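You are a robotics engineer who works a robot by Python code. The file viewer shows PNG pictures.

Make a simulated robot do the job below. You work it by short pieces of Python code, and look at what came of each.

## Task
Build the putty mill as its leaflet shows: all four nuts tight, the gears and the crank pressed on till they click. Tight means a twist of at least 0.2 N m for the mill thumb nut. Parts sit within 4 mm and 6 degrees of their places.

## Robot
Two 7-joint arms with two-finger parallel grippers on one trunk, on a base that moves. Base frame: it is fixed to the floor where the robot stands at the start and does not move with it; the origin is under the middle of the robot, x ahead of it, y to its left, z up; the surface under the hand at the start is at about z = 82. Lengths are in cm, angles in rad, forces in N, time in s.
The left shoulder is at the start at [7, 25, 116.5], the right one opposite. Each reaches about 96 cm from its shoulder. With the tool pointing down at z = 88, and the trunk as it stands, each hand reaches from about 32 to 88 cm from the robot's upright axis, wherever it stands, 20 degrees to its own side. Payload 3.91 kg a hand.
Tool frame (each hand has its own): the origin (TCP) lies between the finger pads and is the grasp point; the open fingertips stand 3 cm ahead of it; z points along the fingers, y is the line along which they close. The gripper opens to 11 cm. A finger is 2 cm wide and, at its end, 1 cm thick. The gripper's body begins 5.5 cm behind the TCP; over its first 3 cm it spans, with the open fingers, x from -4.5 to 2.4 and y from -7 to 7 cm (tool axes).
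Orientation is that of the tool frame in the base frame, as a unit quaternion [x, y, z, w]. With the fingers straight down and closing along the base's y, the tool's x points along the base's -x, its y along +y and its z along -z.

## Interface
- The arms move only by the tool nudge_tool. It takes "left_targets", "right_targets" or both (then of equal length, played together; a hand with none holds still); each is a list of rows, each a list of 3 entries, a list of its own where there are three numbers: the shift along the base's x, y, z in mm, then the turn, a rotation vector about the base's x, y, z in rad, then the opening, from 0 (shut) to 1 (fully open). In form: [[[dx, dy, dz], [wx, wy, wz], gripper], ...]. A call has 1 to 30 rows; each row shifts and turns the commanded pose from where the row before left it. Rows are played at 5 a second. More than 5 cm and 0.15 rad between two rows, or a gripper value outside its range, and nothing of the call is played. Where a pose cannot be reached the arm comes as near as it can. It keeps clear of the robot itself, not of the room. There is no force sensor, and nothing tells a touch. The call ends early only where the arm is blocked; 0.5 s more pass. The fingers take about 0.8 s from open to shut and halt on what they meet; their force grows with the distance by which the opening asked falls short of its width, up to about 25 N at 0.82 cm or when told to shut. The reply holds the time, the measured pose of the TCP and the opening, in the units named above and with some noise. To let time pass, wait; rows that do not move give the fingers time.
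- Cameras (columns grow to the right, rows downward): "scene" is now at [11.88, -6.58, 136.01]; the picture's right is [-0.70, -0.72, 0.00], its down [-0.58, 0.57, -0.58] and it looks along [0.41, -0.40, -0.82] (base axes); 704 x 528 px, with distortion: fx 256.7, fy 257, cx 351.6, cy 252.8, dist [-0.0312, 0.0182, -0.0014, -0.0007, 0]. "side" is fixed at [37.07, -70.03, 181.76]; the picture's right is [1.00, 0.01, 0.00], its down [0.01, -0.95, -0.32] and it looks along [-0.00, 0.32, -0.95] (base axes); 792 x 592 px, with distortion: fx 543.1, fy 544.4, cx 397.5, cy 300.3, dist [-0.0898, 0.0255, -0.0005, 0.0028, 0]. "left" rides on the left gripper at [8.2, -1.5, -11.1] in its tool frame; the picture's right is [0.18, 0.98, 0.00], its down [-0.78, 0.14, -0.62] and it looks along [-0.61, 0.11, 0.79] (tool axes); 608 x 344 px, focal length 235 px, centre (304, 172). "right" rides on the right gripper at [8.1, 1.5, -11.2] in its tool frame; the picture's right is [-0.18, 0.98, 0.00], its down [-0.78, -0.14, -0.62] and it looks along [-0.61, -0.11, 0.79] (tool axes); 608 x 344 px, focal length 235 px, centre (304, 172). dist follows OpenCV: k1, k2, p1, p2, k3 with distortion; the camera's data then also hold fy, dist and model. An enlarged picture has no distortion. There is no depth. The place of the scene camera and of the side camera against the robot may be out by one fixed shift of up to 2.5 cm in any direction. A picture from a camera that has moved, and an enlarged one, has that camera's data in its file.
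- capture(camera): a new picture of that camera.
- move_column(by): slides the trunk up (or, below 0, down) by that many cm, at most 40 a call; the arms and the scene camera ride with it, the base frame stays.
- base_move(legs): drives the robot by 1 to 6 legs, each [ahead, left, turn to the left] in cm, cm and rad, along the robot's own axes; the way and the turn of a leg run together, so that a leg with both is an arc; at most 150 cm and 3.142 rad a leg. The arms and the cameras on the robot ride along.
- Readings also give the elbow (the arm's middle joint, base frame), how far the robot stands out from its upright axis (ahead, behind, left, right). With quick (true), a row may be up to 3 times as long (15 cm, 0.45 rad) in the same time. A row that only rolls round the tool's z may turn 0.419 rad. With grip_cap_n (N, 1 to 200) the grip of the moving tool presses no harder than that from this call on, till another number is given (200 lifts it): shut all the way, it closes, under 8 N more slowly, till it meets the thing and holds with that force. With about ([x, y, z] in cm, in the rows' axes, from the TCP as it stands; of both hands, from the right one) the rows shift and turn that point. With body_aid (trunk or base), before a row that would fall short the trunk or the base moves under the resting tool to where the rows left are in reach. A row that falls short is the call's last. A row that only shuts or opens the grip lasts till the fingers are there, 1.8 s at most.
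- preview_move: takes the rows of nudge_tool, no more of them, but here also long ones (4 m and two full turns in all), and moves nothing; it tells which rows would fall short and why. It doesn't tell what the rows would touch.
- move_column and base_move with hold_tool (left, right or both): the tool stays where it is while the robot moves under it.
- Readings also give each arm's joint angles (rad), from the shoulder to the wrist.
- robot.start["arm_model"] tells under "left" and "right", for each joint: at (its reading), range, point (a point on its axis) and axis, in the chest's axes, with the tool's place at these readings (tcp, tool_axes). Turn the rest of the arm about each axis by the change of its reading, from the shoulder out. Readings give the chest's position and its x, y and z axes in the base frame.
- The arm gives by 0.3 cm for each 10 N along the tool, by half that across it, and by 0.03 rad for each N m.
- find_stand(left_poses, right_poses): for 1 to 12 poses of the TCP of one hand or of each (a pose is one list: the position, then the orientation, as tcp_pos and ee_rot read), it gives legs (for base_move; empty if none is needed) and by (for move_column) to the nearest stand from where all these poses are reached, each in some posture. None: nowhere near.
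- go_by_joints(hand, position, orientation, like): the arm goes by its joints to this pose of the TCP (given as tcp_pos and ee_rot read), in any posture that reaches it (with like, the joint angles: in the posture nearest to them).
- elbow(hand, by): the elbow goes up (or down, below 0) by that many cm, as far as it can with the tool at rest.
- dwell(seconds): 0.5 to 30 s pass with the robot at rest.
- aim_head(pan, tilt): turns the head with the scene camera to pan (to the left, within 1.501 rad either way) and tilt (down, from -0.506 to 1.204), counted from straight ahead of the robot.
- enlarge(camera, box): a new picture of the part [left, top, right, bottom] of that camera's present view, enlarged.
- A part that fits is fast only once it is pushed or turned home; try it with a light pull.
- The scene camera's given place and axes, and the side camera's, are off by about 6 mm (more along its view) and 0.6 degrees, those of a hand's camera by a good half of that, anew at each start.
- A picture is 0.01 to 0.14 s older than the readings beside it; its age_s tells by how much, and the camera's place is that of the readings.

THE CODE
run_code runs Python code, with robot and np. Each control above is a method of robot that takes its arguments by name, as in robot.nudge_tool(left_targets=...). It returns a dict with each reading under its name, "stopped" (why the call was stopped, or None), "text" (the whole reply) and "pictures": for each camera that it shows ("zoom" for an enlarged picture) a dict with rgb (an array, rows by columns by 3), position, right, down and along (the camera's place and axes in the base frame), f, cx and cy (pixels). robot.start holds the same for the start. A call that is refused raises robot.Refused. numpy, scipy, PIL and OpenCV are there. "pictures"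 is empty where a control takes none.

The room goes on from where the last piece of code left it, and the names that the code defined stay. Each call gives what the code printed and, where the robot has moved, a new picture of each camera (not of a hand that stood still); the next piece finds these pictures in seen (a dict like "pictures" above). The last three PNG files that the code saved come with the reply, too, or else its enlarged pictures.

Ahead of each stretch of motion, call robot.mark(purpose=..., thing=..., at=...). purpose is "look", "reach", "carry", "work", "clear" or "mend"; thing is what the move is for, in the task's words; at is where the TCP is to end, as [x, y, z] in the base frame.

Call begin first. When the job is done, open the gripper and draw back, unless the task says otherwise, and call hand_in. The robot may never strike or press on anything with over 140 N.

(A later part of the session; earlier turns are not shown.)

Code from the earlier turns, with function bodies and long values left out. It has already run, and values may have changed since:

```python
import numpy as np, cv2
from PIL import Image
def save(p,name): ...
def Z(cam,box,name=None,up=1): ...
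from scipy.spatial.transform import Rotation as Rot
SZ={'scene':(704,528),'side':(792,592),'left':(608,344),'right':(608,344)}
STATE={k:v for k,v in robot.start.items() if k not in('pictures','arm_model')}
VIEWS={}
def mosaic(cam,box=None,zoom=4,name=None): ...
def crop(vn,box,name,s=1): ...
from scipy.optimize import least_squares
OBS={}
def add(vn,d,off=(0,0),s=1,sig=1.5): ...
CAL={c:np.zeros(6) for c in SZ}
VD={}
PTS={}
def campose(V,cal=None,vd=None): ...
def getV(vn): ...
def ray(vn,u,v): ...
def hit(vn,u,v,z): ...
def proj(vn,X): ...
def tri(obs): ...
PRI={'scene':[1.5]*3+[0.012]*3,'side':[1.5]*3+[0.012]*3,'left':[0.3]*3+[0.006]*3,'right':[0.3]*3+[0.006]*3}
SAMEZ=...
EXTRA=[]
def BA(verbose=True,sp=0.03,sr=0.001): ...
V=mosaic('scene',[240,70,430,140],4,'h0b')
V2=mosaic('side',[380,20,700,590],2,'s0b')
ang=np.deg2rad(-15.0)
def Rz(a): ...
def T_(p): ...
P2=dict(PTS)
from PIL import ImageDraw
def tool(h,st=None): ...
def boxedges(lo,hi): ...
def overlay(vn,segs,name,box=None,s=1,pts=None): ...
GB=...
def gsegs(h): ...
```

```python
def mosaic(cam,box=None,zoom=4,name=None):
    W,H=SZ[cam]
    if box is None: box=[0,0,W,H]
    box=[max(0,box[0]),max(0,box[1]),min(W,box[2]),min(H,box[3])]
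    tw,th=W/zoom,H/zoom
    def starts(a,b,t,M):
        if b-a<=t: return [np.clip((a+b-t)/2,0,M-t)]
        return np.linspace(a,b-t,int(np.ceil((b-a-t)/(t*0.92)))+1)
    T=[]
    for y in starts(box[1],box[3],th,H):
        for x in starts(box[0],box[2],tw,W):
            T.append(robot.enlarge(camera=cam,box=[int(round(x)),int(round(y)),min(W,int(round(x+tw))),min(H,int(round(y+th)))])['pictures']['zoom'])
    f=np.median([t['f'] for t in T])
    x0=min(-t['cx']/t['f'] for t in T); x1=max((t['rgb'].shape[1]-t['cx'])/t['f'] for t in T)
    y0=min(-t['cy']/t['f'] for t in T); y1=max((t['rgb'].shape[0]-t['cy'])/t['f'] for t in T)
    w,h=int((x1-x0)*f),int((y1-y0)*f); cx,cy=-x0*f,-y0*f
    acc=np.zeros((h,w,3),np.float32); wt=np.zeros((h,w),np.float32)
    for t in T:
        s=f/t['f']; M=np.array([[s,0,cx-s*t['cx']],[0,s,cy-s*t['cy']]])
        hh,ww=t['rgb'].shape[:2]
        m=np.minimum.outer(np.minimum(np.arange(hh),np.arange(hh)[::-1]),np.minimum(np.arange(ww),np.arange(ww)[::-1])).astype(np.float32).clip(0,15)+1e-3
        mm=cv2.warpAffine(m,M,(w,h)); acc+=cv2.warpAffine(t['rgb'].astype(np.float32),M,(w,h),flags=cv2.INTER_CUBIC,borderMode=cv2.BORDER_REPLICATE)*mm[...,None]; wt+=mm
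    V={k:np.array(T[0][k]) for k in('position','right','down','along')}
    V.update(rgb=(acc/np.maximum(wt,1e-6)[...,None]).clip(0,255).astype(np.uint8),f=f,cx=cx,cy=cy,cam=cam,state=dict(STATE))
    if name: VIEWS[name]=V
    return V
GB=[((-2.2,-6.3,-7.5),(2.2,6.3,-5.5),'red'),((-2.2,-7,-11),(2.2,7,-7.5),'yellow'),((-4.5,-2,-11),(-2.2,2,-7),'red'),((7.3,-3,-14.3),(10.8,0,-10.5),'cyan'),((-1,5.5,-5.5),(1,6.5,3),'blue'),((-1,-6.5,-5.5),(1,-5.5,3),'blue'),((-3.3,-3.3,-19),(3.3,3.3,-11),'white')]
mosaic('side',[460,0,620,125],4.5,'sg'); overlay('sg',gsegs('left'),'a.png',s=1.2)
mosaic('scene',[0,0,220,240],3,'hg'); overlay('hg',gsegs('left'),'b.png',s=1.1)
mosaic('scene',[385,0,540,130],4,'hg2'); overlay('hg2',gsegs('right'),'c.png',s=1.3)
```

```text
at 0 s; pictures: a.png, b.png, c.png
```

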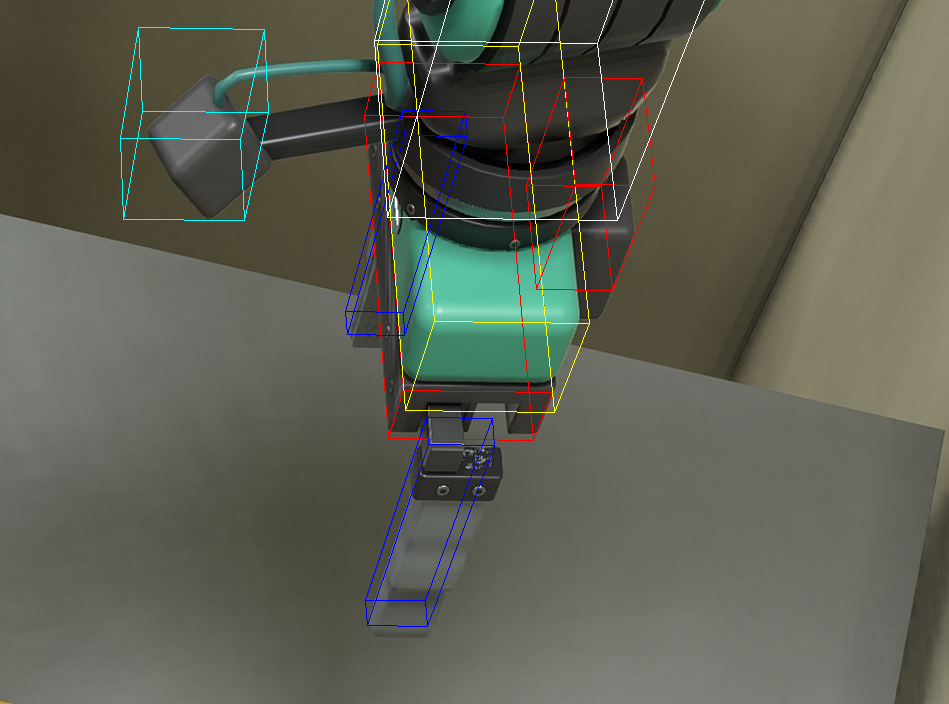

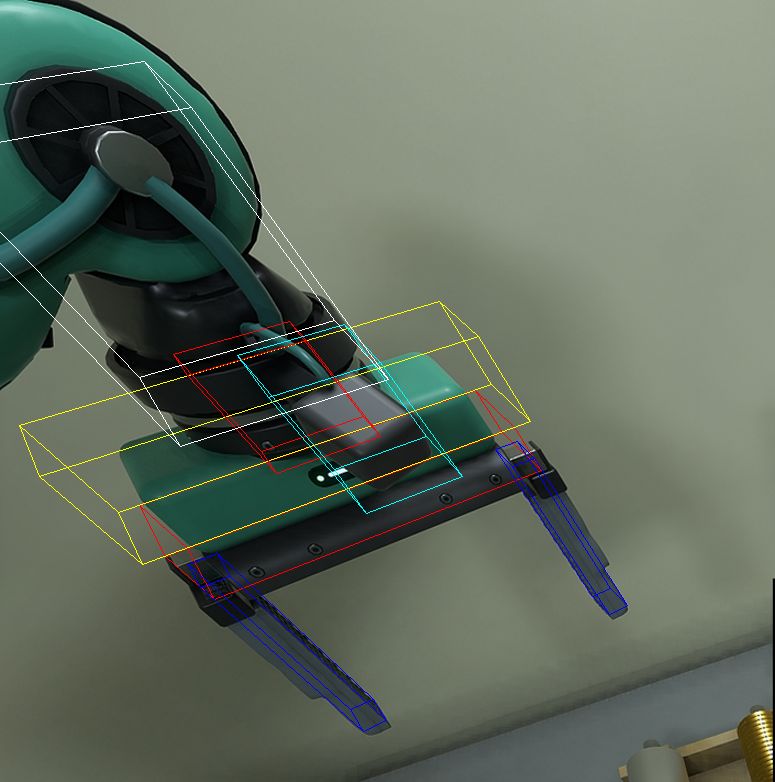

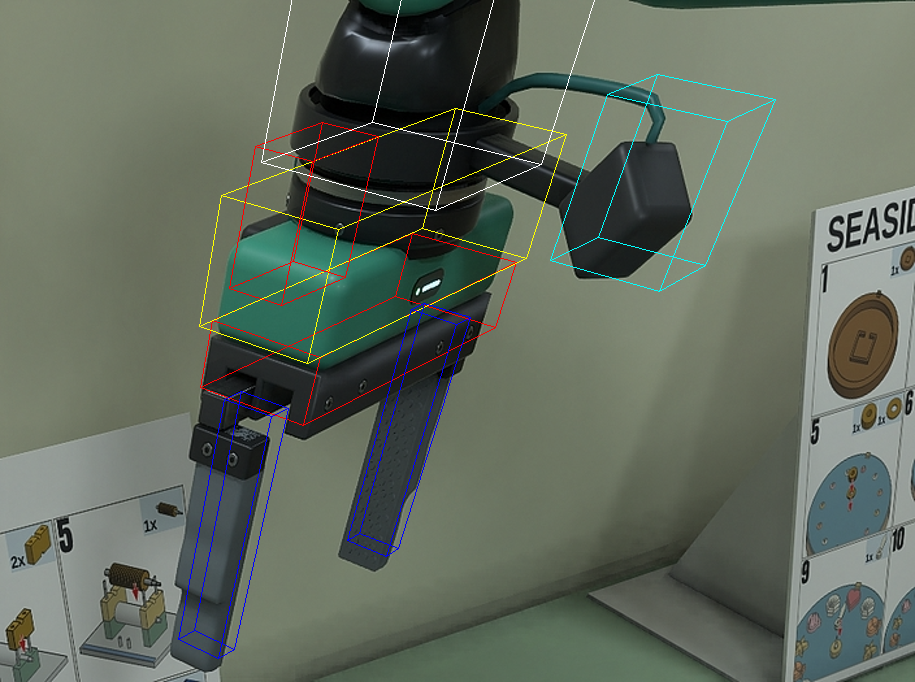

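```python
RT=Rz(ang)
def B_(p): return RT@np.array(p,float)
def TT(p): return RT.T@np.array(p,float)
def ori(psi,th):
    a=np.deg2rad(psi); t=np.deg2rad(th); d=np.array([np.cos(a),np.sin(a),0]); Zu=np.array([0,0,1.])
    z=-(d*np.sin(t)+Zu*np.cos(t)); x=-d*np.cos(t)+Zu*np.sin(t)
    return RT@np.stack([x,np.cross(z,x),z],1)
def pose(g,psi,th,d=2.0):
    R=ori(psi,th); return R,B_(g)-R[:,2]*d
AM=robot.start['arm_model']
def chest(st=None):
    st=STATE if st is None else st
    return np.array(st['chest axes']).T,np.array(st['chest position'])
def fk(h,q,ch=None):
    m=AM[h]; Rc,tc=chest() if ch is None else ch
    R=np.eye(3); t=np.zeros(3); P=[];A=[]
    for i in range(7):
        p=R@np.array(m['point'][i])+t; a=R@np.array(m['axis'][i]); a=a/np.linalg.norm(a)
        P.append(Rc@p+tc); A.append(Rc@a)
        Ri=Rot.from_rotvec(a*(q[i]-m['at'][i])).as_matrix(); R=Ri@R; t=Ri@(t-p)+p
    return Rc@R@np.array(m['tool_axes']).T,Rc@(R@np.array(m['tcp'])+t)+tc,np.array(P),np.array(A)
def ik(h,R,t,q0,ch=None,n=40):
    q=np.array(q0,float); rg=np.array(AM[h]['range'])
    for _ in range(n):
        Rq,tq,P,A=fk(h,q,ch); e=np.r_[(t-tq)/30,Rot.from_matrix(R@Rq.T).as_rotvec()]
        if np.linalg.norm(e)<1e-4: break
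        J=np.vstack([np.cross(A,tq-P).T/30,A.T]); 
        mar=np.minimum(q-rg[:,0],rg[:,1]-q); W=np.diag(np.clip(mar/0.4,0.02,1))
        dq=W@J.T@np.linalg.solve(J@W@J.T+1e-3*np.eye(6),e); dq*=min(1,0.3/np.abs(dq).max())
        q=np.clip(q+dq,rg[:,0],rg[:,1])
    return q,np.linalg.norm(e)
print(fk('right',STATE['right_joint angles'])[:2],fk('left',STATE['left_joint angles'])[:2])
def longrows(p0,poses,g=1):
    rows=[]; R0,t0=p0
    for R,t in poses:
        rows.append([list(map(float,(t-t0)*10)),list(map(float,Rot.from_matrix(R@R0.T).as_rotvec())),g]); R0,t0=R,t
    return rows
def up(p,dz): return p[0],p[1]+[0,0,dz]
KEY=dict(G1=pose((31.1,-55,84.7),-16,30),LFr=pose((42.7,-22.3,86),-90,30),G2=pose((63.7,-57.6,84.7),-105,30),RFr=pose((42.7,-34.6,86),-90,30),
 Rs=pose((62.5,10.5,85),180,0),Rs0=pose((62.5,10.5,85),0,0),Rp=pose((42.7,-28.5,87),90,0),Rp2=pose((42.7,-28.5,87),-90,0),Y1=pose((44.9,8.7,85),0,0),Y2=pose((62.1,-6.8,85),90,32),Y2b=pose((62.1,-6.8,85),-90,-20),
 R1=pose((30.5,-14.8,83),0,0),R2=pose((29.8,-35.1,83),0,0),gK=pose((36.9,-9.2,82.3),0,40),gK2=pose((36.9,-9.2,82.3),180,40),gW=pose((76.4,-3.4,82.3),160,45),gP=pose((42.7,-39,87),90,-45),cr=pose((44.1,-10.6,82.3),180,40),
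 O1=pose((72.2,-57.9,82.3),-130,10),O2=pose((77.5,-54.4,82.3),-120,25),WT=pose((36.6,5,86),45,0))
for k,p in KEY.items():
    out=[]
    for h in ('right','left'):
        r=robot.preview_move(**{h+'_targets':longrows(tool(h),[up(p,15),p])}); out.append(r['text'][:230].replace('\n',' '))
    print(k,'| R:',out[0],'| L:',out[1][:90])
```

```text
(array([[-1.   , -0.   ,  0.002],
       [-0.   ,  1.   ,  0.001],
       [-0.002,  0.001, -1.   ]]), array([ 38.878, -57.036, 111.42 ])) (array([[-1.   ,  0.001,  0.003],
       [ 0.001,  1.   ,  0.001],
       [-0.003,  0.001, -1.   ]]), array([ 56.901,  -4.317, 108.995]))
G1 | R: every row is in reach | L: left hand would fall short: row 1, 2 (row 1: joint 2 at its end (1 is at the shoulder); sh
LFr | R: every row is in reach | L: left hand would fall short: row 1, 2 (row 1: joint 2 at its end (1 is at the shoulder); sh
G2 | R: every row is in reach | L: left hand would fall short: row 1, 2 (row 1: joint 2 at its end (1 is at the shoulder); sh
RFr | R: every row is in reach | L: left hand would fall short: row 1, 2 (row 1: joint 2 at its end (1 is at the shoulder); sh
Rs | R: right hand would fall short: row 1, 2 (row 1: joint 1, 2 at its end (1 is at the shoulder); short by 9.9 cm and 0.506 rad; the last pose is in reach with the trunk moved by 5.0 cm; with body_aid the robot looks for a place from wh | L: every row is in reach
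Rs0 | R: right hand would fall short: row 1, 2 (row 1: joint 1, 2 at its end (1 is at the shoulder); short by 10.0 cm and 0.052 rad; the last pose is in reach with the trunk moved by 5.0 cm; with body_aid the robot looks for a place from w | L: every row is in reach
Rp | R: every row is in reach | L: left hand would fall short: row 1, 2 (row 1: joint 2 at its end (1 is at the shoulder); sh
Rp2 | R: every row is in reach | L: left hand would fall short: row 1, 2 (row 1: joint 2 at its end (1 is at the shoulder); sh
Y1 | R: right hand would fall short: row 1, 2 (row 1: the arm would meet the other arm; short by 8.0 cm and 0.035 rad; another posture of the arm reaches the last pose; with body_aid the robot looks for a place from which the rows are in  | L: every row is in reach
Y2 | R: right hand would fall short: row 1, 2 (row 1: joint 1, 2 at its end (1 is at the shoulder); short by 4.2 cm and 0.14 rad; the last pose is in reach with the trunk moved by 5.0 cm; with body_aid the robot looks for a place from whi | L: every row is in reach
Y2b | R: every row is in reach | L: left hand would fall short: row 1, 2 (row 1: joint 7 at its end (1 is at the shoulder); sh
R1 | R: right hand would fall short: row 1, 2 (row 1: joint 4 at its end (1 is at the shoulder); short by 16.3 cm and 0.122 rad; the last pose is in reach with the trunk moved by 10.0 cm; with body_aid the robot looks for a place from whi | L: every row is in reach
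R2 | R: right hand would fall short: row 1, 2 (row 1: joint 4 at its end (1 is at the shoulder); short by 7.3 cm and 0.07 rad; the last pose is in reach with the trunk moved by 10.0 cm; with body_aid the robot looks for a place from which | L: left hand would fall short: row 1, 2 (row 1: joint 2 at its end (1 is at the shoulder); sh
gK | R: every row is in reach | L: every row is in reach
gK2 | R: right hand would fall short: row 1, 2 (row 1: joint 4 at its end (1 is at the shoulder); short by 23.6 cm and 1.623 rad; the last pose is in reach with the trunk moved by 5.0 cm; with body_aid the robot looks for a place from whic | L: every row is in reach
gW | R: right hand would fall short: row 1, 2 (row 1: the arm would meet the other arm; short by 1.7 cm and 0.087 rad; another posture of the arm reaches the last pose; with body_aid the robot looks for a place from which the rows are in  | L: every row is in reach
gP | R: every row is in reach | L: left hand would fall short: row 1, 2 (row 1: joint 2 at its end (1 is at the shoulder); sh
cr | R: right hand would fall short: row 1, 2 (row 1: joint 4 at its end (1 is at the shoulder); short by 17.7 cm and 1.344 rad; the last pose is in reach with the trunk moved by 5.0 cm; with body_aid the robot looks for a place from whic | L: every row is in reach
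O1 | R: every row is in reach | L: left hand would fall short: row 1, 2 (row 1: joint 2 at its end (1 is at the shoulder); sh
O2 | R: every row is in reach | L: left hand would fall short: row 1, 2 (row 1: joint 2 at its end (1 is at the shoulder); sh
WT | R: every row is in reach | L: every row is in reach
at 0 s; pictures: scene, side
```

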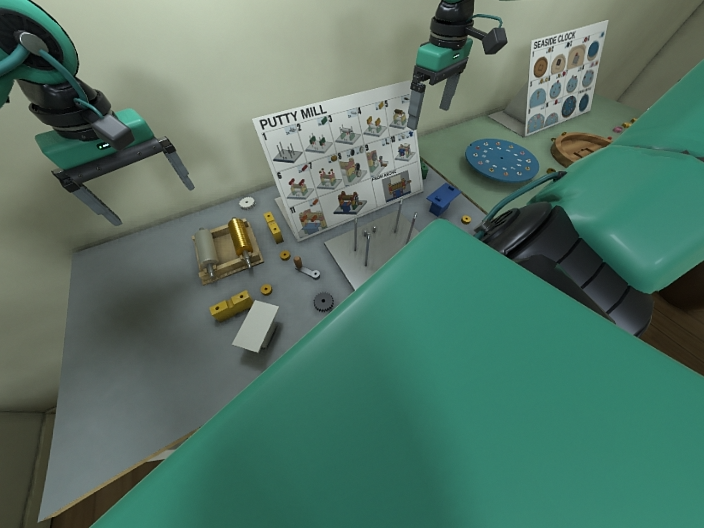

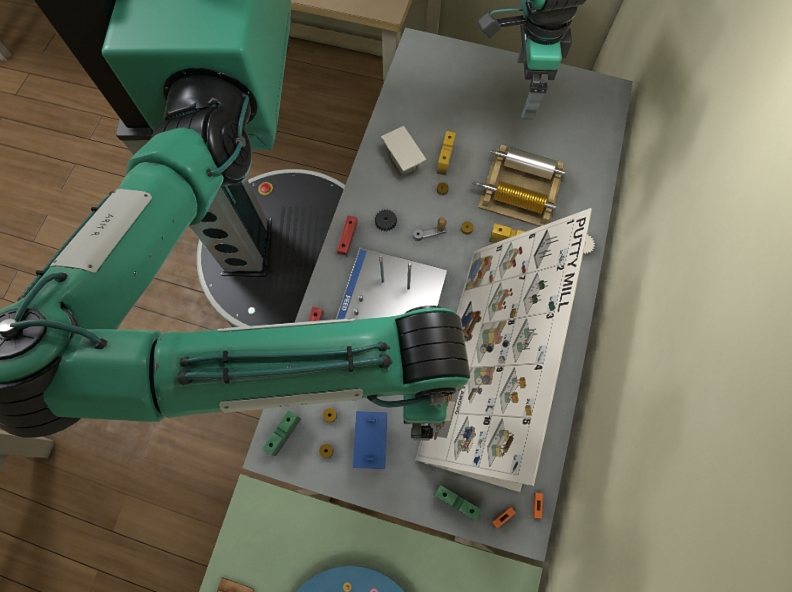

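```python
# closed-form spherical-revolute-spherical sweep, on the arm model
def rotm(a,q):
    a=a/np.linalg.norm(a); K=np.array([[0,-a[2],a[1]],[a[2],0,-a[0]],[-a[1],a[0],0]]); return np.eye(3)+np.sin(q)*K+(1-np.cos(q))*K@K
def fk(h,q,ch=None):
    m=AM[h]; Rc,tc=chest() if ch is None else ch
    R=np.eye(3); t=np.zeros(3); P=[];A=[]
    for i in range(7):
        p=R@m['point'][i]+t; a=R@m['axis'][i]
        P.append(p); A.append(a)
        Ri=rotm(a,q[i]-m['at'][i]); R=Ri@R; t=Ri@(t-p)+p
    return Rc@R@np.array(m['tool_axes']).T,Rc@(R@m['tcp']+t)+tc,np.array(P)@Rc.T+tc,np.array(A)@Rc.T
for h in('left','right'):
    R,t,P,A=fk(h,np.zeros(7),(np.eye(3),np.zeros(3))); print(h,t,'\n',R,'\n',np.c_[P,A])
```

```text
left [  6.947  25.051 -95.981] 
 [[-1.    -0.     0.003]
 [-0.     1.    -0.002]
 [-0.003 -0.002 -1.   ]] 
 [[  6.64   17.66    0.02    0.     -1.      0.002]
 [  6.644  25.22    0.005   1.      0.      0.003]
 [  6.676  25.207 -11.993  -0.003   0.002   1.   ]
 [  8.772  25.158 -39.98    0.     -1.      0.002]
 [  6.809  25.135 -51.823  -0.003   0.002   1.   ]
 [  6.891  25.082 -76.981   0.     -1.      0.002]
 [  6.904  25.071 -82.481  -0.003   0.002   1.   ]]
right [  6.929 -24.975 -95.898] 
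 [[-1.    -0.     0.003]
 [-0.     1.    -0.002]
 [-0.003 -0.002 -1.   ]] 
 [[  6.64  -17.22    0.09    0.     -1.      0.002]
 [  6.638 -24.78    0.1    -1.     -0.     -0.003]
 [  6.676 -24.804 -11.899   0.003  -0.002  -1.   ]
 [  8.752 -24.865 -39.888  -0.     -1.      0.002]
 [  6.79  -24.884 -51.737   0.003  -0.002  -1.   ]
 [  6.872 -24.938 -76.898   0.     -1.      0.002]
 [  6.89  -24.947 -82.398   0.003  -0.002  -1.   ]]
at 0 s; pictures: none, as the robot has not moved
```

```python
def Ry(a): return Rot.from_rotvec([0,a,0]).as_matrix()
RG=np.array(AM['left']['range'])
def ik_all(h,R,t,ch,n=48):
    s=1 if h=='left' else -1; Rc,tc=ch
    R=Rc.T@R; t=Rc.T@(t-tc); S=np.array([6.64,25*s,0]); W=t-R[:,2]*19-S; L=np.linalg.norm(W)
    a,b=np.hypot(2,40),np.hypot(2,37); c=(L*L-a*a-b*b)/(2*a*b)
    if abs(c)>1: return None
    q4=np.arccos(c)+np.arctan2(2,40)+np.arctan2(2,37)
    w0=np.array([2,0,-40])+Ry(-q4)@[-2,0,-37]
    R0=Rot.align_vectors([W],[w0])[0]
    Rs=Rot.from_rotvec(np.outer(np.linspace(0,2*np.pi,n,endpoint=False),W/L))*R0
    e=Rs.as_euler('YXZ'); e2=np.c_[e[:,0]+np.pi,np.pi-e[:,1],e[:,2]+np.pi]
    Rw=(Rs*Rot.from_rotvec([0,-q4,0])).inv()*Rot.from_matrix(R@np.diag([-1,1,-1.]))
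    w=Rw.as_euler('ZYZ'); w2=np.c_[w[:,0]+np.pi,-w[:,1],w[:,2]+np.pi]
    E=(Rs.apply([2,0,-40])+S)@Rc.T+tc; out=[]
    for ee in(e,e2):
        for ww in(w,w2):
            q=np.c_[-ee[:,0],s*ee[:,1],s*ee[:,2],np.full(n,q4),s*ww[:,0],-ww[:,1],s*ww[:,2]]
            q=(q+np.pi)%(2*np.pi)-np.pi
            out.append(np.c_[q,E,np.minimum(q-RG[:,0],RG[:,1]-q).min(1)])
    return np.vstack(out)
import warnings; warnings.filterwarnings('ignore')
for h in('left','right'):
    A=ik_all(h,*tool(h),chest(),360); i=np.argmin(np.abs(A[:,:7]-STATE[h+'_joint angles']).sum(1)); print(A[i])
def stand(X,Y,hd,z): return Rz(ang+np.deg2rad(hd)),B_([X,Y,z])
def marg(h,p,ch,br=None):
    A=ik_all(h,*p,ch)
    if A is None: return -1
    ok=(A[:,9]>104)&(A[:,5]*(1 if h=='left' else -1)*(1 if br is None else br)>0)
    return A[ok,10].max() if ok.any() else -1
JOB={'right':dict(G1=KEY['G1'],LFr=KEY['LFr'],G2=KEY['G2'],RFr=KEY['RFr'],R2=pose((29.8,-35.1,83),0,0),R2p=pose((42.7,-34.6,92),-90,0),nC=pose((38,-49,83),0,0),gK=KEY['gK'],gW=KEY['gW'],gP=KEY['gP'],gP2=pose((42.7,-39,91),90,-50),cr=KEY['cr'],O1=KEY['O1'],O2=KEY['O2'],BT=pose((46.7,-52,86),0,0),BTp=pose((37,-28.5,87),0,0)),
'left':dict(Rs=KEY['Rs0'],Rp=KEY['Rp'],Y1=KEY['Y1'],Y2=KEY['Y2'],Yl=pose((42.7,-22.3,90),90,0),Yr=pose((42.7,-34.6,90),90,30),R1=KEY['R1'],nut=pose((40.1,-22.3,94),0,0),WT=KEY['WT'],WTp=pose((48,-28.5,87),0,0))}
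res=[]
for X in(-8,-4,0,4):
  for Y in(-34,-28,-22,-16):
    for hd in(-10,0,10,20):
      for z in(116.5,124):
        ch=stand(X,Y,hd,z); m={h[0]+k:marg(h,p,ch) for h in JOB for k,p in JOB[h].items()}
        res.append((sum(min(v,0.25) for v in m.values()),X,Y,hd,z,{k:round(float(v),2) for k,v in m.items() if v<0.2}))
res.sort(key=lambda r:-r[0])
for r in res[:12]: print(r)
```

```text
[  1.693   0.195  -1.433   1.499  -1.463   1.739  -1.82   46.335  30.464 121.467   0.268]
[  0.335   2.077  -0.358   1.923   2.025  -1.429   0.144   2.669 -60.686 134.695   0.489]
(np.float64(6.218369126012095), -4, -16, 10, 124, {'rR2': 0.08})
(np.float64(6.126737732658917), -8, -16, 10, 116.5, {'rR2': 0.06, 'rR2p': 0.2, 'lWTp': 0.17})
(np.float64(5.971517770789021), 0, -16, 0, 124, {'rLFr': 0.2, 'rR2': 0.1, 'rR2p': 0.17, 'rgW': 0.06, 'lWT': 0.2})
(np.float64(5.954542690680146), -4, -16, 0, 116.5, {'rR2': 0.08, 'rR2p': 0.18, 'rgW': 0.02})
(np.float64(5.895431585384632), 0, -16, 10, 124, {'rLFr': 0.17, 'rR2': 0.0, 'rR2p': 0.15, 'rBTp': 0.14})
(np.float64(5.781403560471889), 0, -22, 10, 124, {'rLFr': 0.18, 'rR2': 0.05, 'rR2p': 0.01, 'rnC': 0.17, 'rgW': 0.16})
(np.float64(5.771876403960649), -4, -16, 10, 116.5, {'rLFr': 0.13, 'rR2': -0.04, 'rR2p': 0.12, 'rBTp': 0.15})
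(np.float64(5.756131772999748), 0, -28, 20, 124, {'rRFr': 0.18, 'rR2': 0.03, 'rR2p': 0.16, 'rnC': 0.08, 'rgP2': 0.19, 'rBTp': 0.19})
(np.float64(5.654886450425216), -8, -22, 20, 124, {'rLFr': 0.13, 'rR2': 0.11, 'rR2p': 0.12, 'lRs': 0.06, 'lRp': 0.16, 'lWTp': 0.08})
(np.float64(5.634526668743813), -4, -22, 20, 124, {'rLFr': 0.13, 'rR2': 0.03, 'rR2p': 0.04, 'rnC': 0.19, 'rBTp': 0.18, 'lRp': 0.2, 'lWTp': 0.14})
(np.float64(5.629959056811453), 4, -22, 10, 124, {'rRFr': 0.18, 'rR2': -0.02, 'rR2p': 0.12, 'rnC': 0.09, 'rBTp': 0.12})
(np.float64(5.5954175645269935), 4, -16, 0, 124, {'rLFr': 0.12, 'rR2': 0.02, 'rR2p': 0.09, 'rgW': 0.16, 'rBTp': 0.16, 'lWT': 0.1})
at 0 s; pictures: none, as the robot has not moved
```

```python
JOB['right']['R2']=pose((29.8,-35.1,83),180,0)
JOB['right']['R2b']=pose((29.8,-35.1,83),0,0)
JOB['left']['Yr']=pose((42.7,-34.6,90),90,15)
JOB['left']['gWl']=pose((76.4,-3.4,82.3),160,45)
res=[]
for X in(-10,-7,-4,-1):
  for Y in(-22,-19,-16,-13):
    for hd in(0,5,10,15):
      for z in(120,125,130):
        ch=stand(X,Y,hd,z); m={h[0]+k:marg(h,p,ch) for h in JOB for k,p in JOB[h].items()}
        res.append((round(float(sum(min(v,0.35) for v in m.values())),2),X,Y,hd,z,{k:round(float(v),2) for k,v in m.items() if v<0.25}))
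res.sort(key=lambda r:-r[0])
for r in res[:12]: print(r)
a=Z('side',[0,150,400,592],'a.png')
```

```text
(9.02, -1, -16, 5, 130, {'rR2': 0.19, 'rgW': 0.08, 'rR2b': 0.19})
(8.92, -1, -13, 5, 130, {'rR2': 0.18, 'rgW': 0.22, 'rR2b': 0.18, 'lWTp': 0.24})
(8.82, -1, -13, 0, 125, {'rR2': 0.12, 'rgW': 0.13, 'rR2b': 0.12})
(8.8, -4, -16, 10, 130, {'rR2': 0.21, 'rgW': 0.15, 'rR2b': 0.21, 'lRp': 0.23, 'lYr': 0.22, 'lWTp': 0.19})
(8.79, -4, -16, 5, 125, {'rR2': 0.15, 'rR2p': 0.21, 'rgW': 0.06, 'rR2b': 0.15})
(8.77, -4, -13, 5, 125, {'rR2': 0.14, 'rgW': 0.21, 'rR2b': 0.14, 'lYr': 0.25, 'lWTp': 0.23})
(8.74, -1, -19, 10, 130, {'rR2': 0.17, 'rR2p': 0.17, 'rgW': 0.14, 'rR2b': 0.17})
(8.72, -1, -16, 10, 130, {'rR2': 0.15, 'rR2p': 0.23, 'rR2b': 0.15, 'lYr': 0.24, 'lWTp': 0.22})
(8.69, -4, -13, 0, 120, {'rR2': 0.11, 'rgW': 0.1, 'rR2b': 0.11})
(8.64, -4, -13, 10, 130, {'rR2': 0.2, 'rR2b': 0.2, 'lRp': 0.16, 'lYr': 0.14, 'lWTp': 0.11})
(8.59, -1, -22, 15, 130, {'rLFr': 0.25, 'rR2': 0.15, 'rR2p': 0.15, 'rgW': 0.19, 'rR2b': 0.15})
(8.58, -1, -13, 10, 130, {'rR2': 0.14, 'rBTp': 0.23, 'rR2b': 0.14, 'lRp': 0.18, 'lYr': 0.16, 'lWTp': 0.14})
at 0 s; pictures: a.png
```

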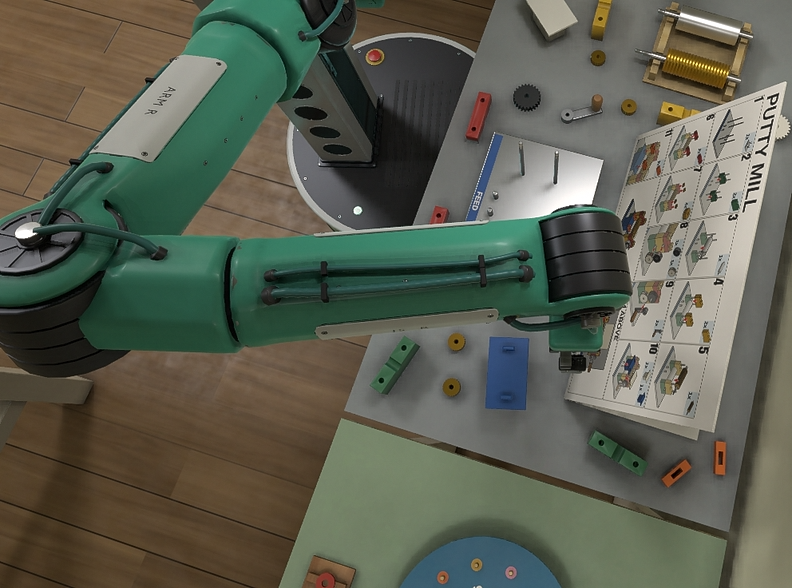

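```python
def upd(r,show=True):
    for k,v in r.items():
        if k in STATE or k in('stopped','text'): STATE[k]=v
    if show or r.get('stopped'):
        print('t',r.get('t'),'stopped:',r.get('stopped'))
    return r
def brief():
    for h in('left','right'):
        print(h,'tcpT',np.round(TT(STATE[h+'_tcp_pos']),2),'w',STATE[h+'_gripper_width'],'q',np.round(STATE[h+'_joint angles'],2),'elbT',np.round(TT(STATE[h+'_elbow']),0))
robot.mark(purpose='reach',thing='green block',at=[22.2,-76,111.2])
r=upd(robot.move_column(by=9.5,hold_tool='both')); print(r['text'])
tgt=B_([-3,-14,0])[:2]-np.array([0.01,0.34]); th=np.deg2rad(-10)
Vm=np.array([[np.sin(th),-(1-np.cos(th))],[1-np.cos(th),np.sin(th)]])/th
leg=np.linalg.solve(Vm,tgt); print(leg)
r=upd(robot.base_move(legs=[[float(leg[0]),float(leg[1]),float(th)]],hold_tool='left')); print(r['text'])
```

```text
t 2.1 stopped: None
t: 2.1
left_tcp_pos: [57.3, -4.32, 108.56]
left_ee_rot: [0.0, 1.0, 0.001, -0.002]
left_gripper_width: 11.02
left_joint angles: [1.564, 0.209, -1.513, 1.552, -1.58, 1.627, -1.799]
left_elbow: [46.47, 31.37, 125.74]
right_tcp_pos: [39.2, -57.22, 111.07]
right_ee_rot: [0.0, 1.0, 0.001, -0.001]
right_gripper_width: 11.01
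right_joint angles: [0.319, 1.993, -0.529, 1.991, 1.88, -1.253, 0.194]
right_elbow: [3.85, -62.32, 141.16]
trunk travel left (down, up): [-69.5, 24.5]
robot x, y, heading: [0.01, 0.34, 0.001]
stands out: [61.9, 29.0, 37.6, 69.6]
chest position: [0.48, -0.3, 125.87]
chest axes: [[1.0, 0.0, -0.0032], [0.0, 1.0, 0.0019], [0.0032, -0.0019, 1.0]]
head pan, tilt: [-0.773, 0.953]
[ -5.373 -13.623]
t 5.9 stopped: None
t: 5.9
left_tcp_pos: [57.23, -4.47, 108.82]
left_ee_rot: [0.001, 1.0, 0.002, -0.001]
left_gripper_width: 11.02
left_joint angles: [1.548, 0.702, -1.487, 1.688, -1.581, 1.642, -1.984]
left_elbow: [40.29, 28.85, 125.23]
right_tcp_pos: [22.21, -76.22, 111.14]
right_ee_rot: [0.087, 0.996, 0.002, -0.001]
right_gripper_width: 11.01
right_joint angles: [0.321, 1.995, -0.531, 1.988, 1.883, -1.255, 0.188]
right_elbow: [-13.4, -74.64, 141.49]
trunk travel left (down, up): [-69.5, 24.5]
robot x, y, heading: [-6.81, -13.27, -0.178]
stands out: [66.7, 29.0, 56.6, 69.4]
chest position: [-6.19, -13.38, 125.86]
chest axes: [[0.9849, -0.1731, -0.0031], [0.1731, 0.9849, 0.0012], [0.0028, -0.0017, 1.0]]
head pan, tilt: [-0.773, 0.953]
at 6 s; pictures: scene, right, side
```

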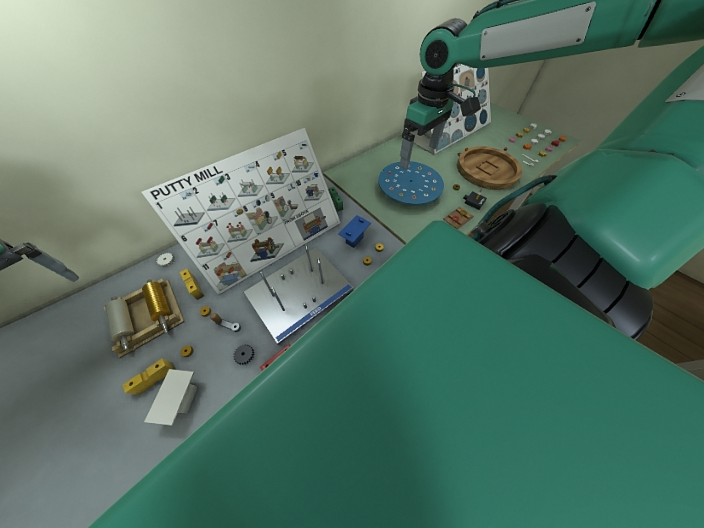

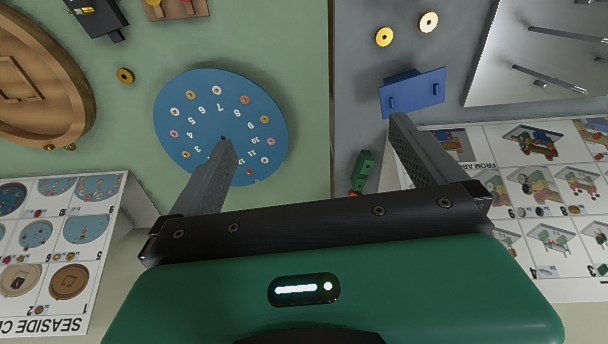

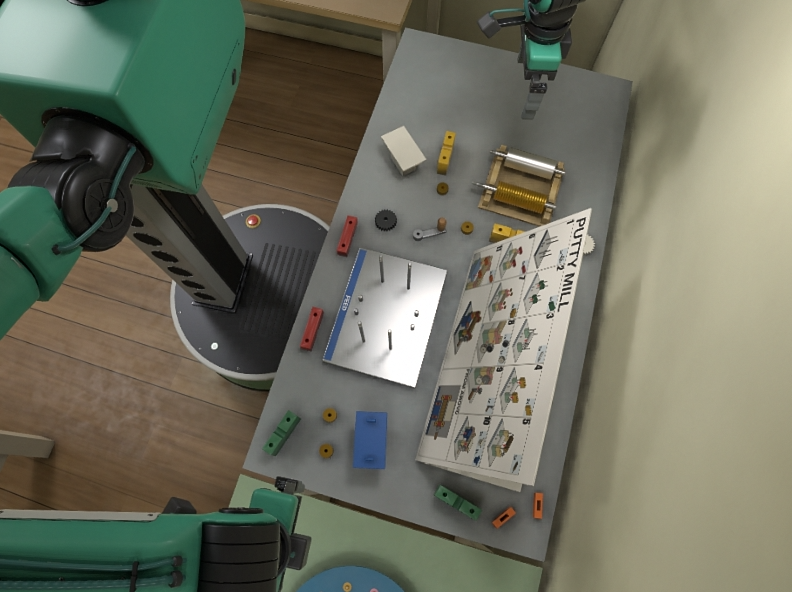

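```python
from scipy import ndimage as ndi
from scipy.optimize import minimize
mosaic('side',[255,200,480,480],6,'s1'); mosaic('scene',[100,190,400,430],6,'h1'); mosaic('right',[335,0,608,205],5,'r1'); mosaic('left',[140,0,350,150],5,'l1')
def circ3(C,r,n=(0,0,1),N=48):
    n=np.array(n,float); n/=np.linalg.norm(n); a=np.cross(n,[1,0,0] if abs(n[0])<0.9 else [0,1,0]); a/=np.linalg.norm(a); b=np.cross(n,a)
    t=np.linspace(0,2*np.pi,N,endpoint=False); return np.asarray(C)+r*(np.outer(np.cos(t),a)+np.outer(np.sin(t),b))
def fitcirc(vn,C,r,n=(0,0,1),win=14,guess=None,rr=(0.9,1.0,1.1)):
    V,_=getV(vn); c=proj(vn,C); E=proj(vn,circ3(C,r,n))-c
    if guess is not None: c=np.array(guess,float)
    m=int(np.abs(E).max()*1.3+win+8); x0,y0=int(c[0])-m,int(c[1])-m
    H,W=V['rgb'].shape[:2]
    if not(5<c[0]<W-5 and 5<c[1]<H-5): return None
    P=np.asarray(Image.fromarray(V['rgb']).crop((x0,y0,x0+2*m,y0+2*m))).astype(float)
    gx=np.stack([ndi.gaussian_filter(P[...,i],0.9,order=(0,1)) for i in range(3)]); gy=np.stack([ndi.gaussian_filter(P[...,i],0.9,order=(1,0)) for i in range(3)])
    Tn=np.roll(E,-1,0)-np.roll(E,1,0); Nn=np.c_[Tn[:,1],-Tn[:,0]]; Nn/=np.linalg.norm(Nn,axis=1)[:,None]
    def sc(du,dv,k,order=1):
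        X=(c[0]-x0+np.atleast_1d(du))[:,None]+k*E[:,0]; Y=(c[1]-y0+np.atleast_1d(dv))[:,None]+k*E[:,1]
        g=0
        for i in range(3):
            g=g+(ndi.map_coordinates(gx[i],[Y,X],order=order)*Nn[:,0]+ndi.map_coordinates(gy[i],[Y,X],order=order)*Nn[:,1])**2
        return (g**0.3).mean(1)
    du,dv=[a.ravel() for a in np.meshgrid(np.arange(-win,win+1.),np.arange(-win,win+1.))]
    best=max(((s.max(),du[s.argmax()],dv[s.argmax()],k) for k in rr for s in [sc(du,dv,k)]))
    x0_=np.array(best[1:]); o=minimize(lambda x:-sc(x[0],x[1],x[2],3)[0],x0_,method='Nelder-Mead',options=dict(initial_simplex=np.vstack([x0_,x0_+np.diag([.6,.6,.03])]),xatol=0.02,fatol=1e-3))
    return dict(uv=c+o.x[:2],r=r*o.x[2],score=-o.fun,E=E*o.x[2],d=c+o.x[:2]-proj(vn,C))
def sheet(items,name,cell=150,cols=8):
    rows=(len(items)+cols-1)//cols; S=Image.new('RGB',(min(cols,len(items))*cell,rows*cell))
    for i,(vn,k,F) in enumerate(items):
        V,_=getV(vn); m=int(max(np.abs(F['E']).max()*2,14)); x0,y0=int(F['uv'][0])-m,int(F['uv'][1])-m; s=cell/(2*m)
        im=Image.fromarray(V['rgb']).crop((x0,y0,x0+2*m,y0+2*m)).resize((cell,cell),Image.BICUBIC); d=ImageDraw.Draw(im)
        for q in (F['uv']+F['E'][::2]-[x0,y0]+0.5)*s-0.5: d.ellipse([q[0]-.7,q[1]-.7,q[0]+.7,q[1]+.7],fill='magenta')
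        d.text((2,1),'%s %s r%.3f'%(vn if isinstance(vn,str) else '',k,F['r']),fill='cyan'); d.text((2,cell-12),'d %.1f %.1f'%tuple(F['d']),fill='cyan')
        S.paste(im,((i%cols)*cell,(i//cols)*cell))
    S.save(name)
RAD={}
for k in('LF','LB','RF','RB'): RAD[k]=0.2
for k in('PF1','PF2','PB1','PB2'): RAD[k]=0.22
for k in('G1a','G1b','G2a','G2b','Y1a','Y1b','Y2a','Y2b','R1a','R1b','R2a','R2b'): RAD[k]=0.37
for k in('nA','nB','nC','nD'): RAD[k]=0.32
RAD.update(gK=0.38,gW=0.38,crank=0.3)
GUESS={k:np.array(v,float) for k,v in P2.items()}; GUESS.update(PF1=np.array([28.92,-35.81,84.78]),PF2=np.array([28.18,-38.52,84.78]),R2b=B_([29.2,-37.6,83.3]))
def P_(k): return PTS[k] if k in PTS else GUESS[k]
FITS={}
def find(vn,keys,win=14,name='a.png',shift=(0,0),items=None):
    it=[] if items is None else items
    for k in keys:
        F=fitcirc(vn,P_(k),RAD[k],win=win,guess=proj(vn,P_(k))+shift)
        if F: FITS[(vn,k)]=F; it.append((vn,k,F))
    if name: sheet(it,name)
    return it
def keep(vn,keys,sig=0.7):
    for k in keys: OBS[(vn,k)]=(*FITS[(vn,k)]['uv'],sig)
ST=['LF','LB','RF','RB']; PG=['PF1','PF2','PB1','PB2']
it=find('s1',ST+PG+['G1a','G1b','R1a','R1b','R2a','R2b','nB','nC','nD','gK','crank'],name=None)
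it=find('h1',ST+PG+['Y1a','Y1b','Y2a','Y2b','nA','nB','nC','nD','gK','gW','crank','G2a'],name=None,items=it)
it=find('r1',['RF','RB','nC','nD','G2a','G2b'],name=None,items=it)
it=find('l1',['Y2a','Y2b'],items=it)
```

```text
at 6 s; pictures: a.png
```

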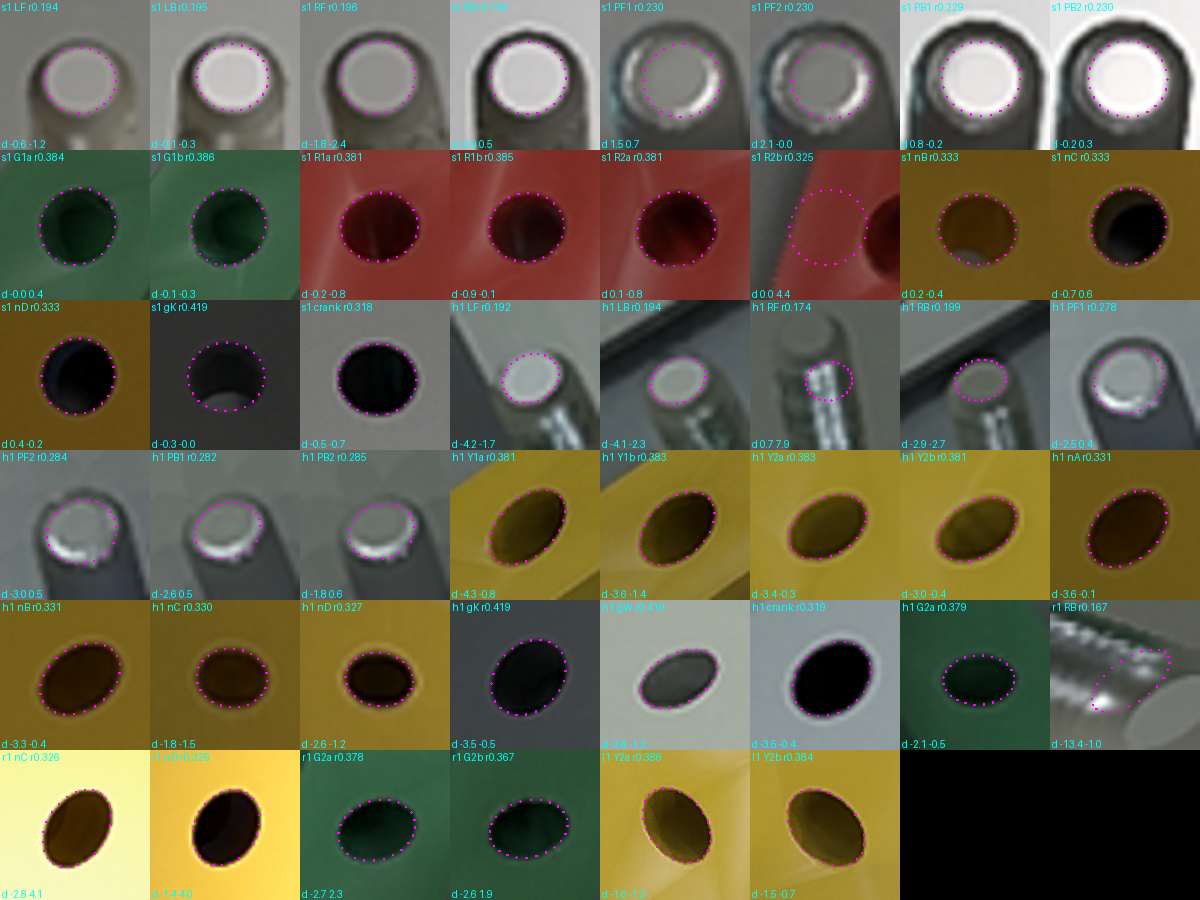

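```python
keep('s1',ST+['PB1','PB2','G1a','G1b','R1a','R1b','R2a','nB','nC','nD','gK','crank'],0.5); keep('s1',['PF1','PF2'],1.2)
keep('h1',['LF','LB','RB','Y1a','Y1b','Y2a','Y2b','nA','nB','nC','nD','gK','gW','crank','G2a'],0.5); keep('h1',PG,1.5)
keep('r1',['nC','nD','G2a','G2b'],0.5); keep('l1',['Y2a','Y2b'],0.5)
for k in PG: RAD[k]=0.23
for k in RAD:
    if k[0] in 'GYR' and k not in ST: RAD[k]=0.382
    if k[0]=='n': RAD[k]=0.33
RAD.update(gK=0.42,gW=0.42,crank=0.32)
sd=BA(False)
it=find('s0',['LF','LB','Y1a','Y1b','Y2a','nA','nB','nC','nD','G2a','G2b','gK','crank'],win=3,name=None)
it=find('h0',ST+['Y1a','Y1b','Y2a','Y2b','nA','nB','nD','gK','gW','crank','G2a'],win=3,name=None,items=it)
it=find('r0',['RB','LB','PB1','PB2','crank','nB','Y2a','G2a','G2b'],win=3,name=None,items=it)
it=find('l0',['Y2a','Y2b'],win=3,name=None,items=it)
it=find('h1',['RF'],win=2,name=None,items=it)
it=find('r1',['RB'],win=5,name=None,items=it)
it=find('s1',['R2b'],win=10,shift=(18,0),items=it)
```

```text
Traceback (most recent call last):
  File "code20", line 11, in <module>
    it=find('s0',['LF','LB','Y1a','Y1b','Y2a','nA','nB','nC','nD','G2a','G2b','gK','crank'],win=3,name=None)
  File "code19", line 48, in find
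    F=fitcirc(vn,P_(k),RAD[k],win=win,guess=proj(vn,P_(k))+shift)
  File "code19", line 14, in fitcirc
    P=np.asarray(Image.fromarray(V['rgb']).crop((x0,y0,x0+2*m,y0+2*m))).astype(float)
                 ~~~~~~~~~~~~~~~~~~~~~~~~~~~~~~^^^^^^^^^^^^^^^^^^^^^^^
PIL.Image.DecompressionBombError: Image size (9548807524 pixels) exceeds limit of 178956970 pixels, could be decompression bomb DOS attack.
at 6 s; pictures: none, as the robot has not moved
```

```python
def BA(verbose=True,sp=0.03,sr=0.001):
    cnt={}
    for (vn,k) in OBS: cnt.setdefault(k,[]).append(vn)
    names=[k for k in cnt if k in GUESS or len({VIEWS[v]['cam'] if VIEWS[v]['cam']=='side' else v for v in cnt[k]})>1]
    vns=sorted({vn for vn,k in OBS}); cams=list(SZ)
    for k in names:
        if k not in GUESS: GUESS[k]=tri([(vn,*OBS[(vn,k)][:2]) for vn in cnt[k]])
        if k not in PTS: PTS[k]=GUESS[k].copy()
    G0=np.array([GUESS[k] for k in names])
    x0=np.concatenate([CAL[c] for c in cams]+[VD.get(v,np.zeros(6)) for v in vns]+[PTS[k] for k in names])
    idx={k:i for i,k in enumerate(names)}
    per={vn:[k for (v,k) in OBS if v==vn and k in idx] for vn in vns}
    pi={vn:np.array([idx[k] for k in per[vn]],int) for vn in vns}
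    uv={vn:np.array([OBS[(vn,k)] for k in per[vn]]).reshape(-1,3) for vn in vns}
    R0={vn:campose(VIEWS[vn],np.zeros(6)) for vn in vns}
    gz=[[idx[k] for k in g if k in idx] for g in SAMEZ]; gz=[g for g in gz if len(g)>1]
    nv=len(vns)
    def un(x): return {c:x[6*i:6*i+6] for i,c in enumerate(cams)},{v:x[24+6*i:30+6*i] for i,v in enumerate(vns)},x[24+6*nv:].reshape(-1,3)
    def res(x,detail=False):
        cal,vd,P=un(x); out=[]; det={}
        M=Rot.from_rotvec(x[:24+6*nv].reshape(-1,6)[:,3:].copy()).as_matrix()
        for i,vn in enumerate(vns):
            V=VIEWS[vn]; R,t=R0[vn]; t=t+R@cal[V['cam']][:3]+vd[vn][:3]; R=M[4+i]@R@M[cams.index(V['cam'])]
            c=(P[pi[vn]]-t)@R
            e=np.array([V['cx'],V['cy']])+V['f']*c[:,:2]/c[:,2:]-uv[vn][:,:2]
            det[vn]=e; out.append((e/uv[vn][:,2:3]).ravel())
            out.append(vd[vn]/(np.array([sp]*3+[sr]*3)*V.get('loose',1) if V['cam']!='side' else np.array([2e-3]*3+[5e-5]*3)))
        for c in cams: out.append(cal[c]/PRI[c])
        for g in gz: out.append((P[g,2]-P[g,2].mean())/0.01)
        out.append((P-G0).ravel()/10)
        if EXTRA:
            D={k:P[idx[k]] for k in names}
            for fn in EXTRA: out.append(np.atleast_1d(fn(D,cal,vd)))
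        return det if detail else np.concatenate(out)
    s=least_squares(res,x0,loss='soft_l1',f_scale=2,x_scale='jac',max_nfev=25)
    cal,vd,P=un(s.x); CAL.update(cal); VD.update(vd)
    for k in names: PTS[k]=P[idx[k]].copy()
    sd=np.sqrt(np.diag(np.linalg.inv(s.jac.T@s.jac))); sc,_,sP=un(sd)
    if verbose:
        for c in cams: print(c,np.round(cal[c][:3],3),np.round(cal[c][3:]*1000,1),'sd',np.round(sc[c][:3],2),np.round(sc[c][3:]*1000,1))
        det=res(s.x,True)
        for vn in (vns if verbose is True else verbose):
            e=np.linalg.norm(det[vn],axis=1)
            print(vn,'rms %.2f'%np.sqrt((e**2).mean()),[(k,round(float(x),1)) for k,x,sg in zip(per[vn],e,uv[vn][:,2]) if x>3*sg],np.round(vd[vn][:3],3),np.round(vd[vn][3:]*1000,1))
    return {k:sP[idx[k]] for k in names}
PTS.clear(); VD.clear(); CAL.update({c:np.zeros(6) for c in SZ}); OBS.pop(('h0','BTa'))
sd=BA()
it=find('s0',['LF','LB','Y1a','Y1b','Y2a','nA','nB','nC','nD','G2a','G2b','gK','crank'],win=3,name=None)
it=find('h0',ST+['Y1a','Y1b','Y2a','Y2b','nA','nB','nD','gK','gW','crank','G2a'],win=3,name=None,items=it)
it=find('r0',['RB','LB','PB1','PB2','crank','nB','Y2a','G2a','G2b'],win=3,name=None,items=it)
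it=find('l0',['Y2a','Y2b'],win=3,name=None,items=it)
it=find('h1',['RF'],win=2,name=None,items=it)
it=find('r1',['RB'],win=5,name=None,items=it)
it=find('s1',['R2b'],win=10,shift=(18,0),items=it)
```

```text
scene [-0.455  0.946 -0.387] [2.9 7.9 1.3] sd [0.2  0.24 0.21] [2.1 1.9 2.1]
side [-0.267 -0.576  0.928] [ 1.8 -4.6 -4.3] sd [0.31 0.28 0.3 ] [1.8 2.4 2.4]
left [-0.091  0.097 -0.079] [-0.7 -2.9 -4.3] sd [0.23 0.24 0.22] [5.  4.5 4.7]
right [-0.148 -0.032  0.089] [ 0.8  5.1 -4.9] sd [0.24 0.23 0.22] [2.5 2.2 2.3]
h0 rms 0.99 [] [0.006 0.005 0.011] [ 0.2 -0.   0.1]
h0b rms 0.22 [] [0.004 0.003 0.002] [-0.  -0.3  0.5]
h1 rms 0.46 [] [-0.012 -0.006 -0.013] [-0.2  0.3 -0.6]
l0 rms 0.36 [] [-0.003 -0.004  0.003] [-0.3  0.  -0.1]
l1 rms 0.10 [] [ 0.004  0.003 -0.002] [ 0.2 -0.1  0.1]
r0 rms 0.66 [] [-0.001 -0.008  0.003] [-0.1  0.  -0.4]
r1 rms 0.11 [] [ 0.002  0.006 -0.004] [ 0.2 -0.   0.6]
s0 rms 0.76 [] [-0. -0.  0.] [-0.  0.  0.]
s1 rms 0.32 [] [ 0.  0. -0.] [ 0. -0. -0.]
at 6 s; pictures: a.png
```

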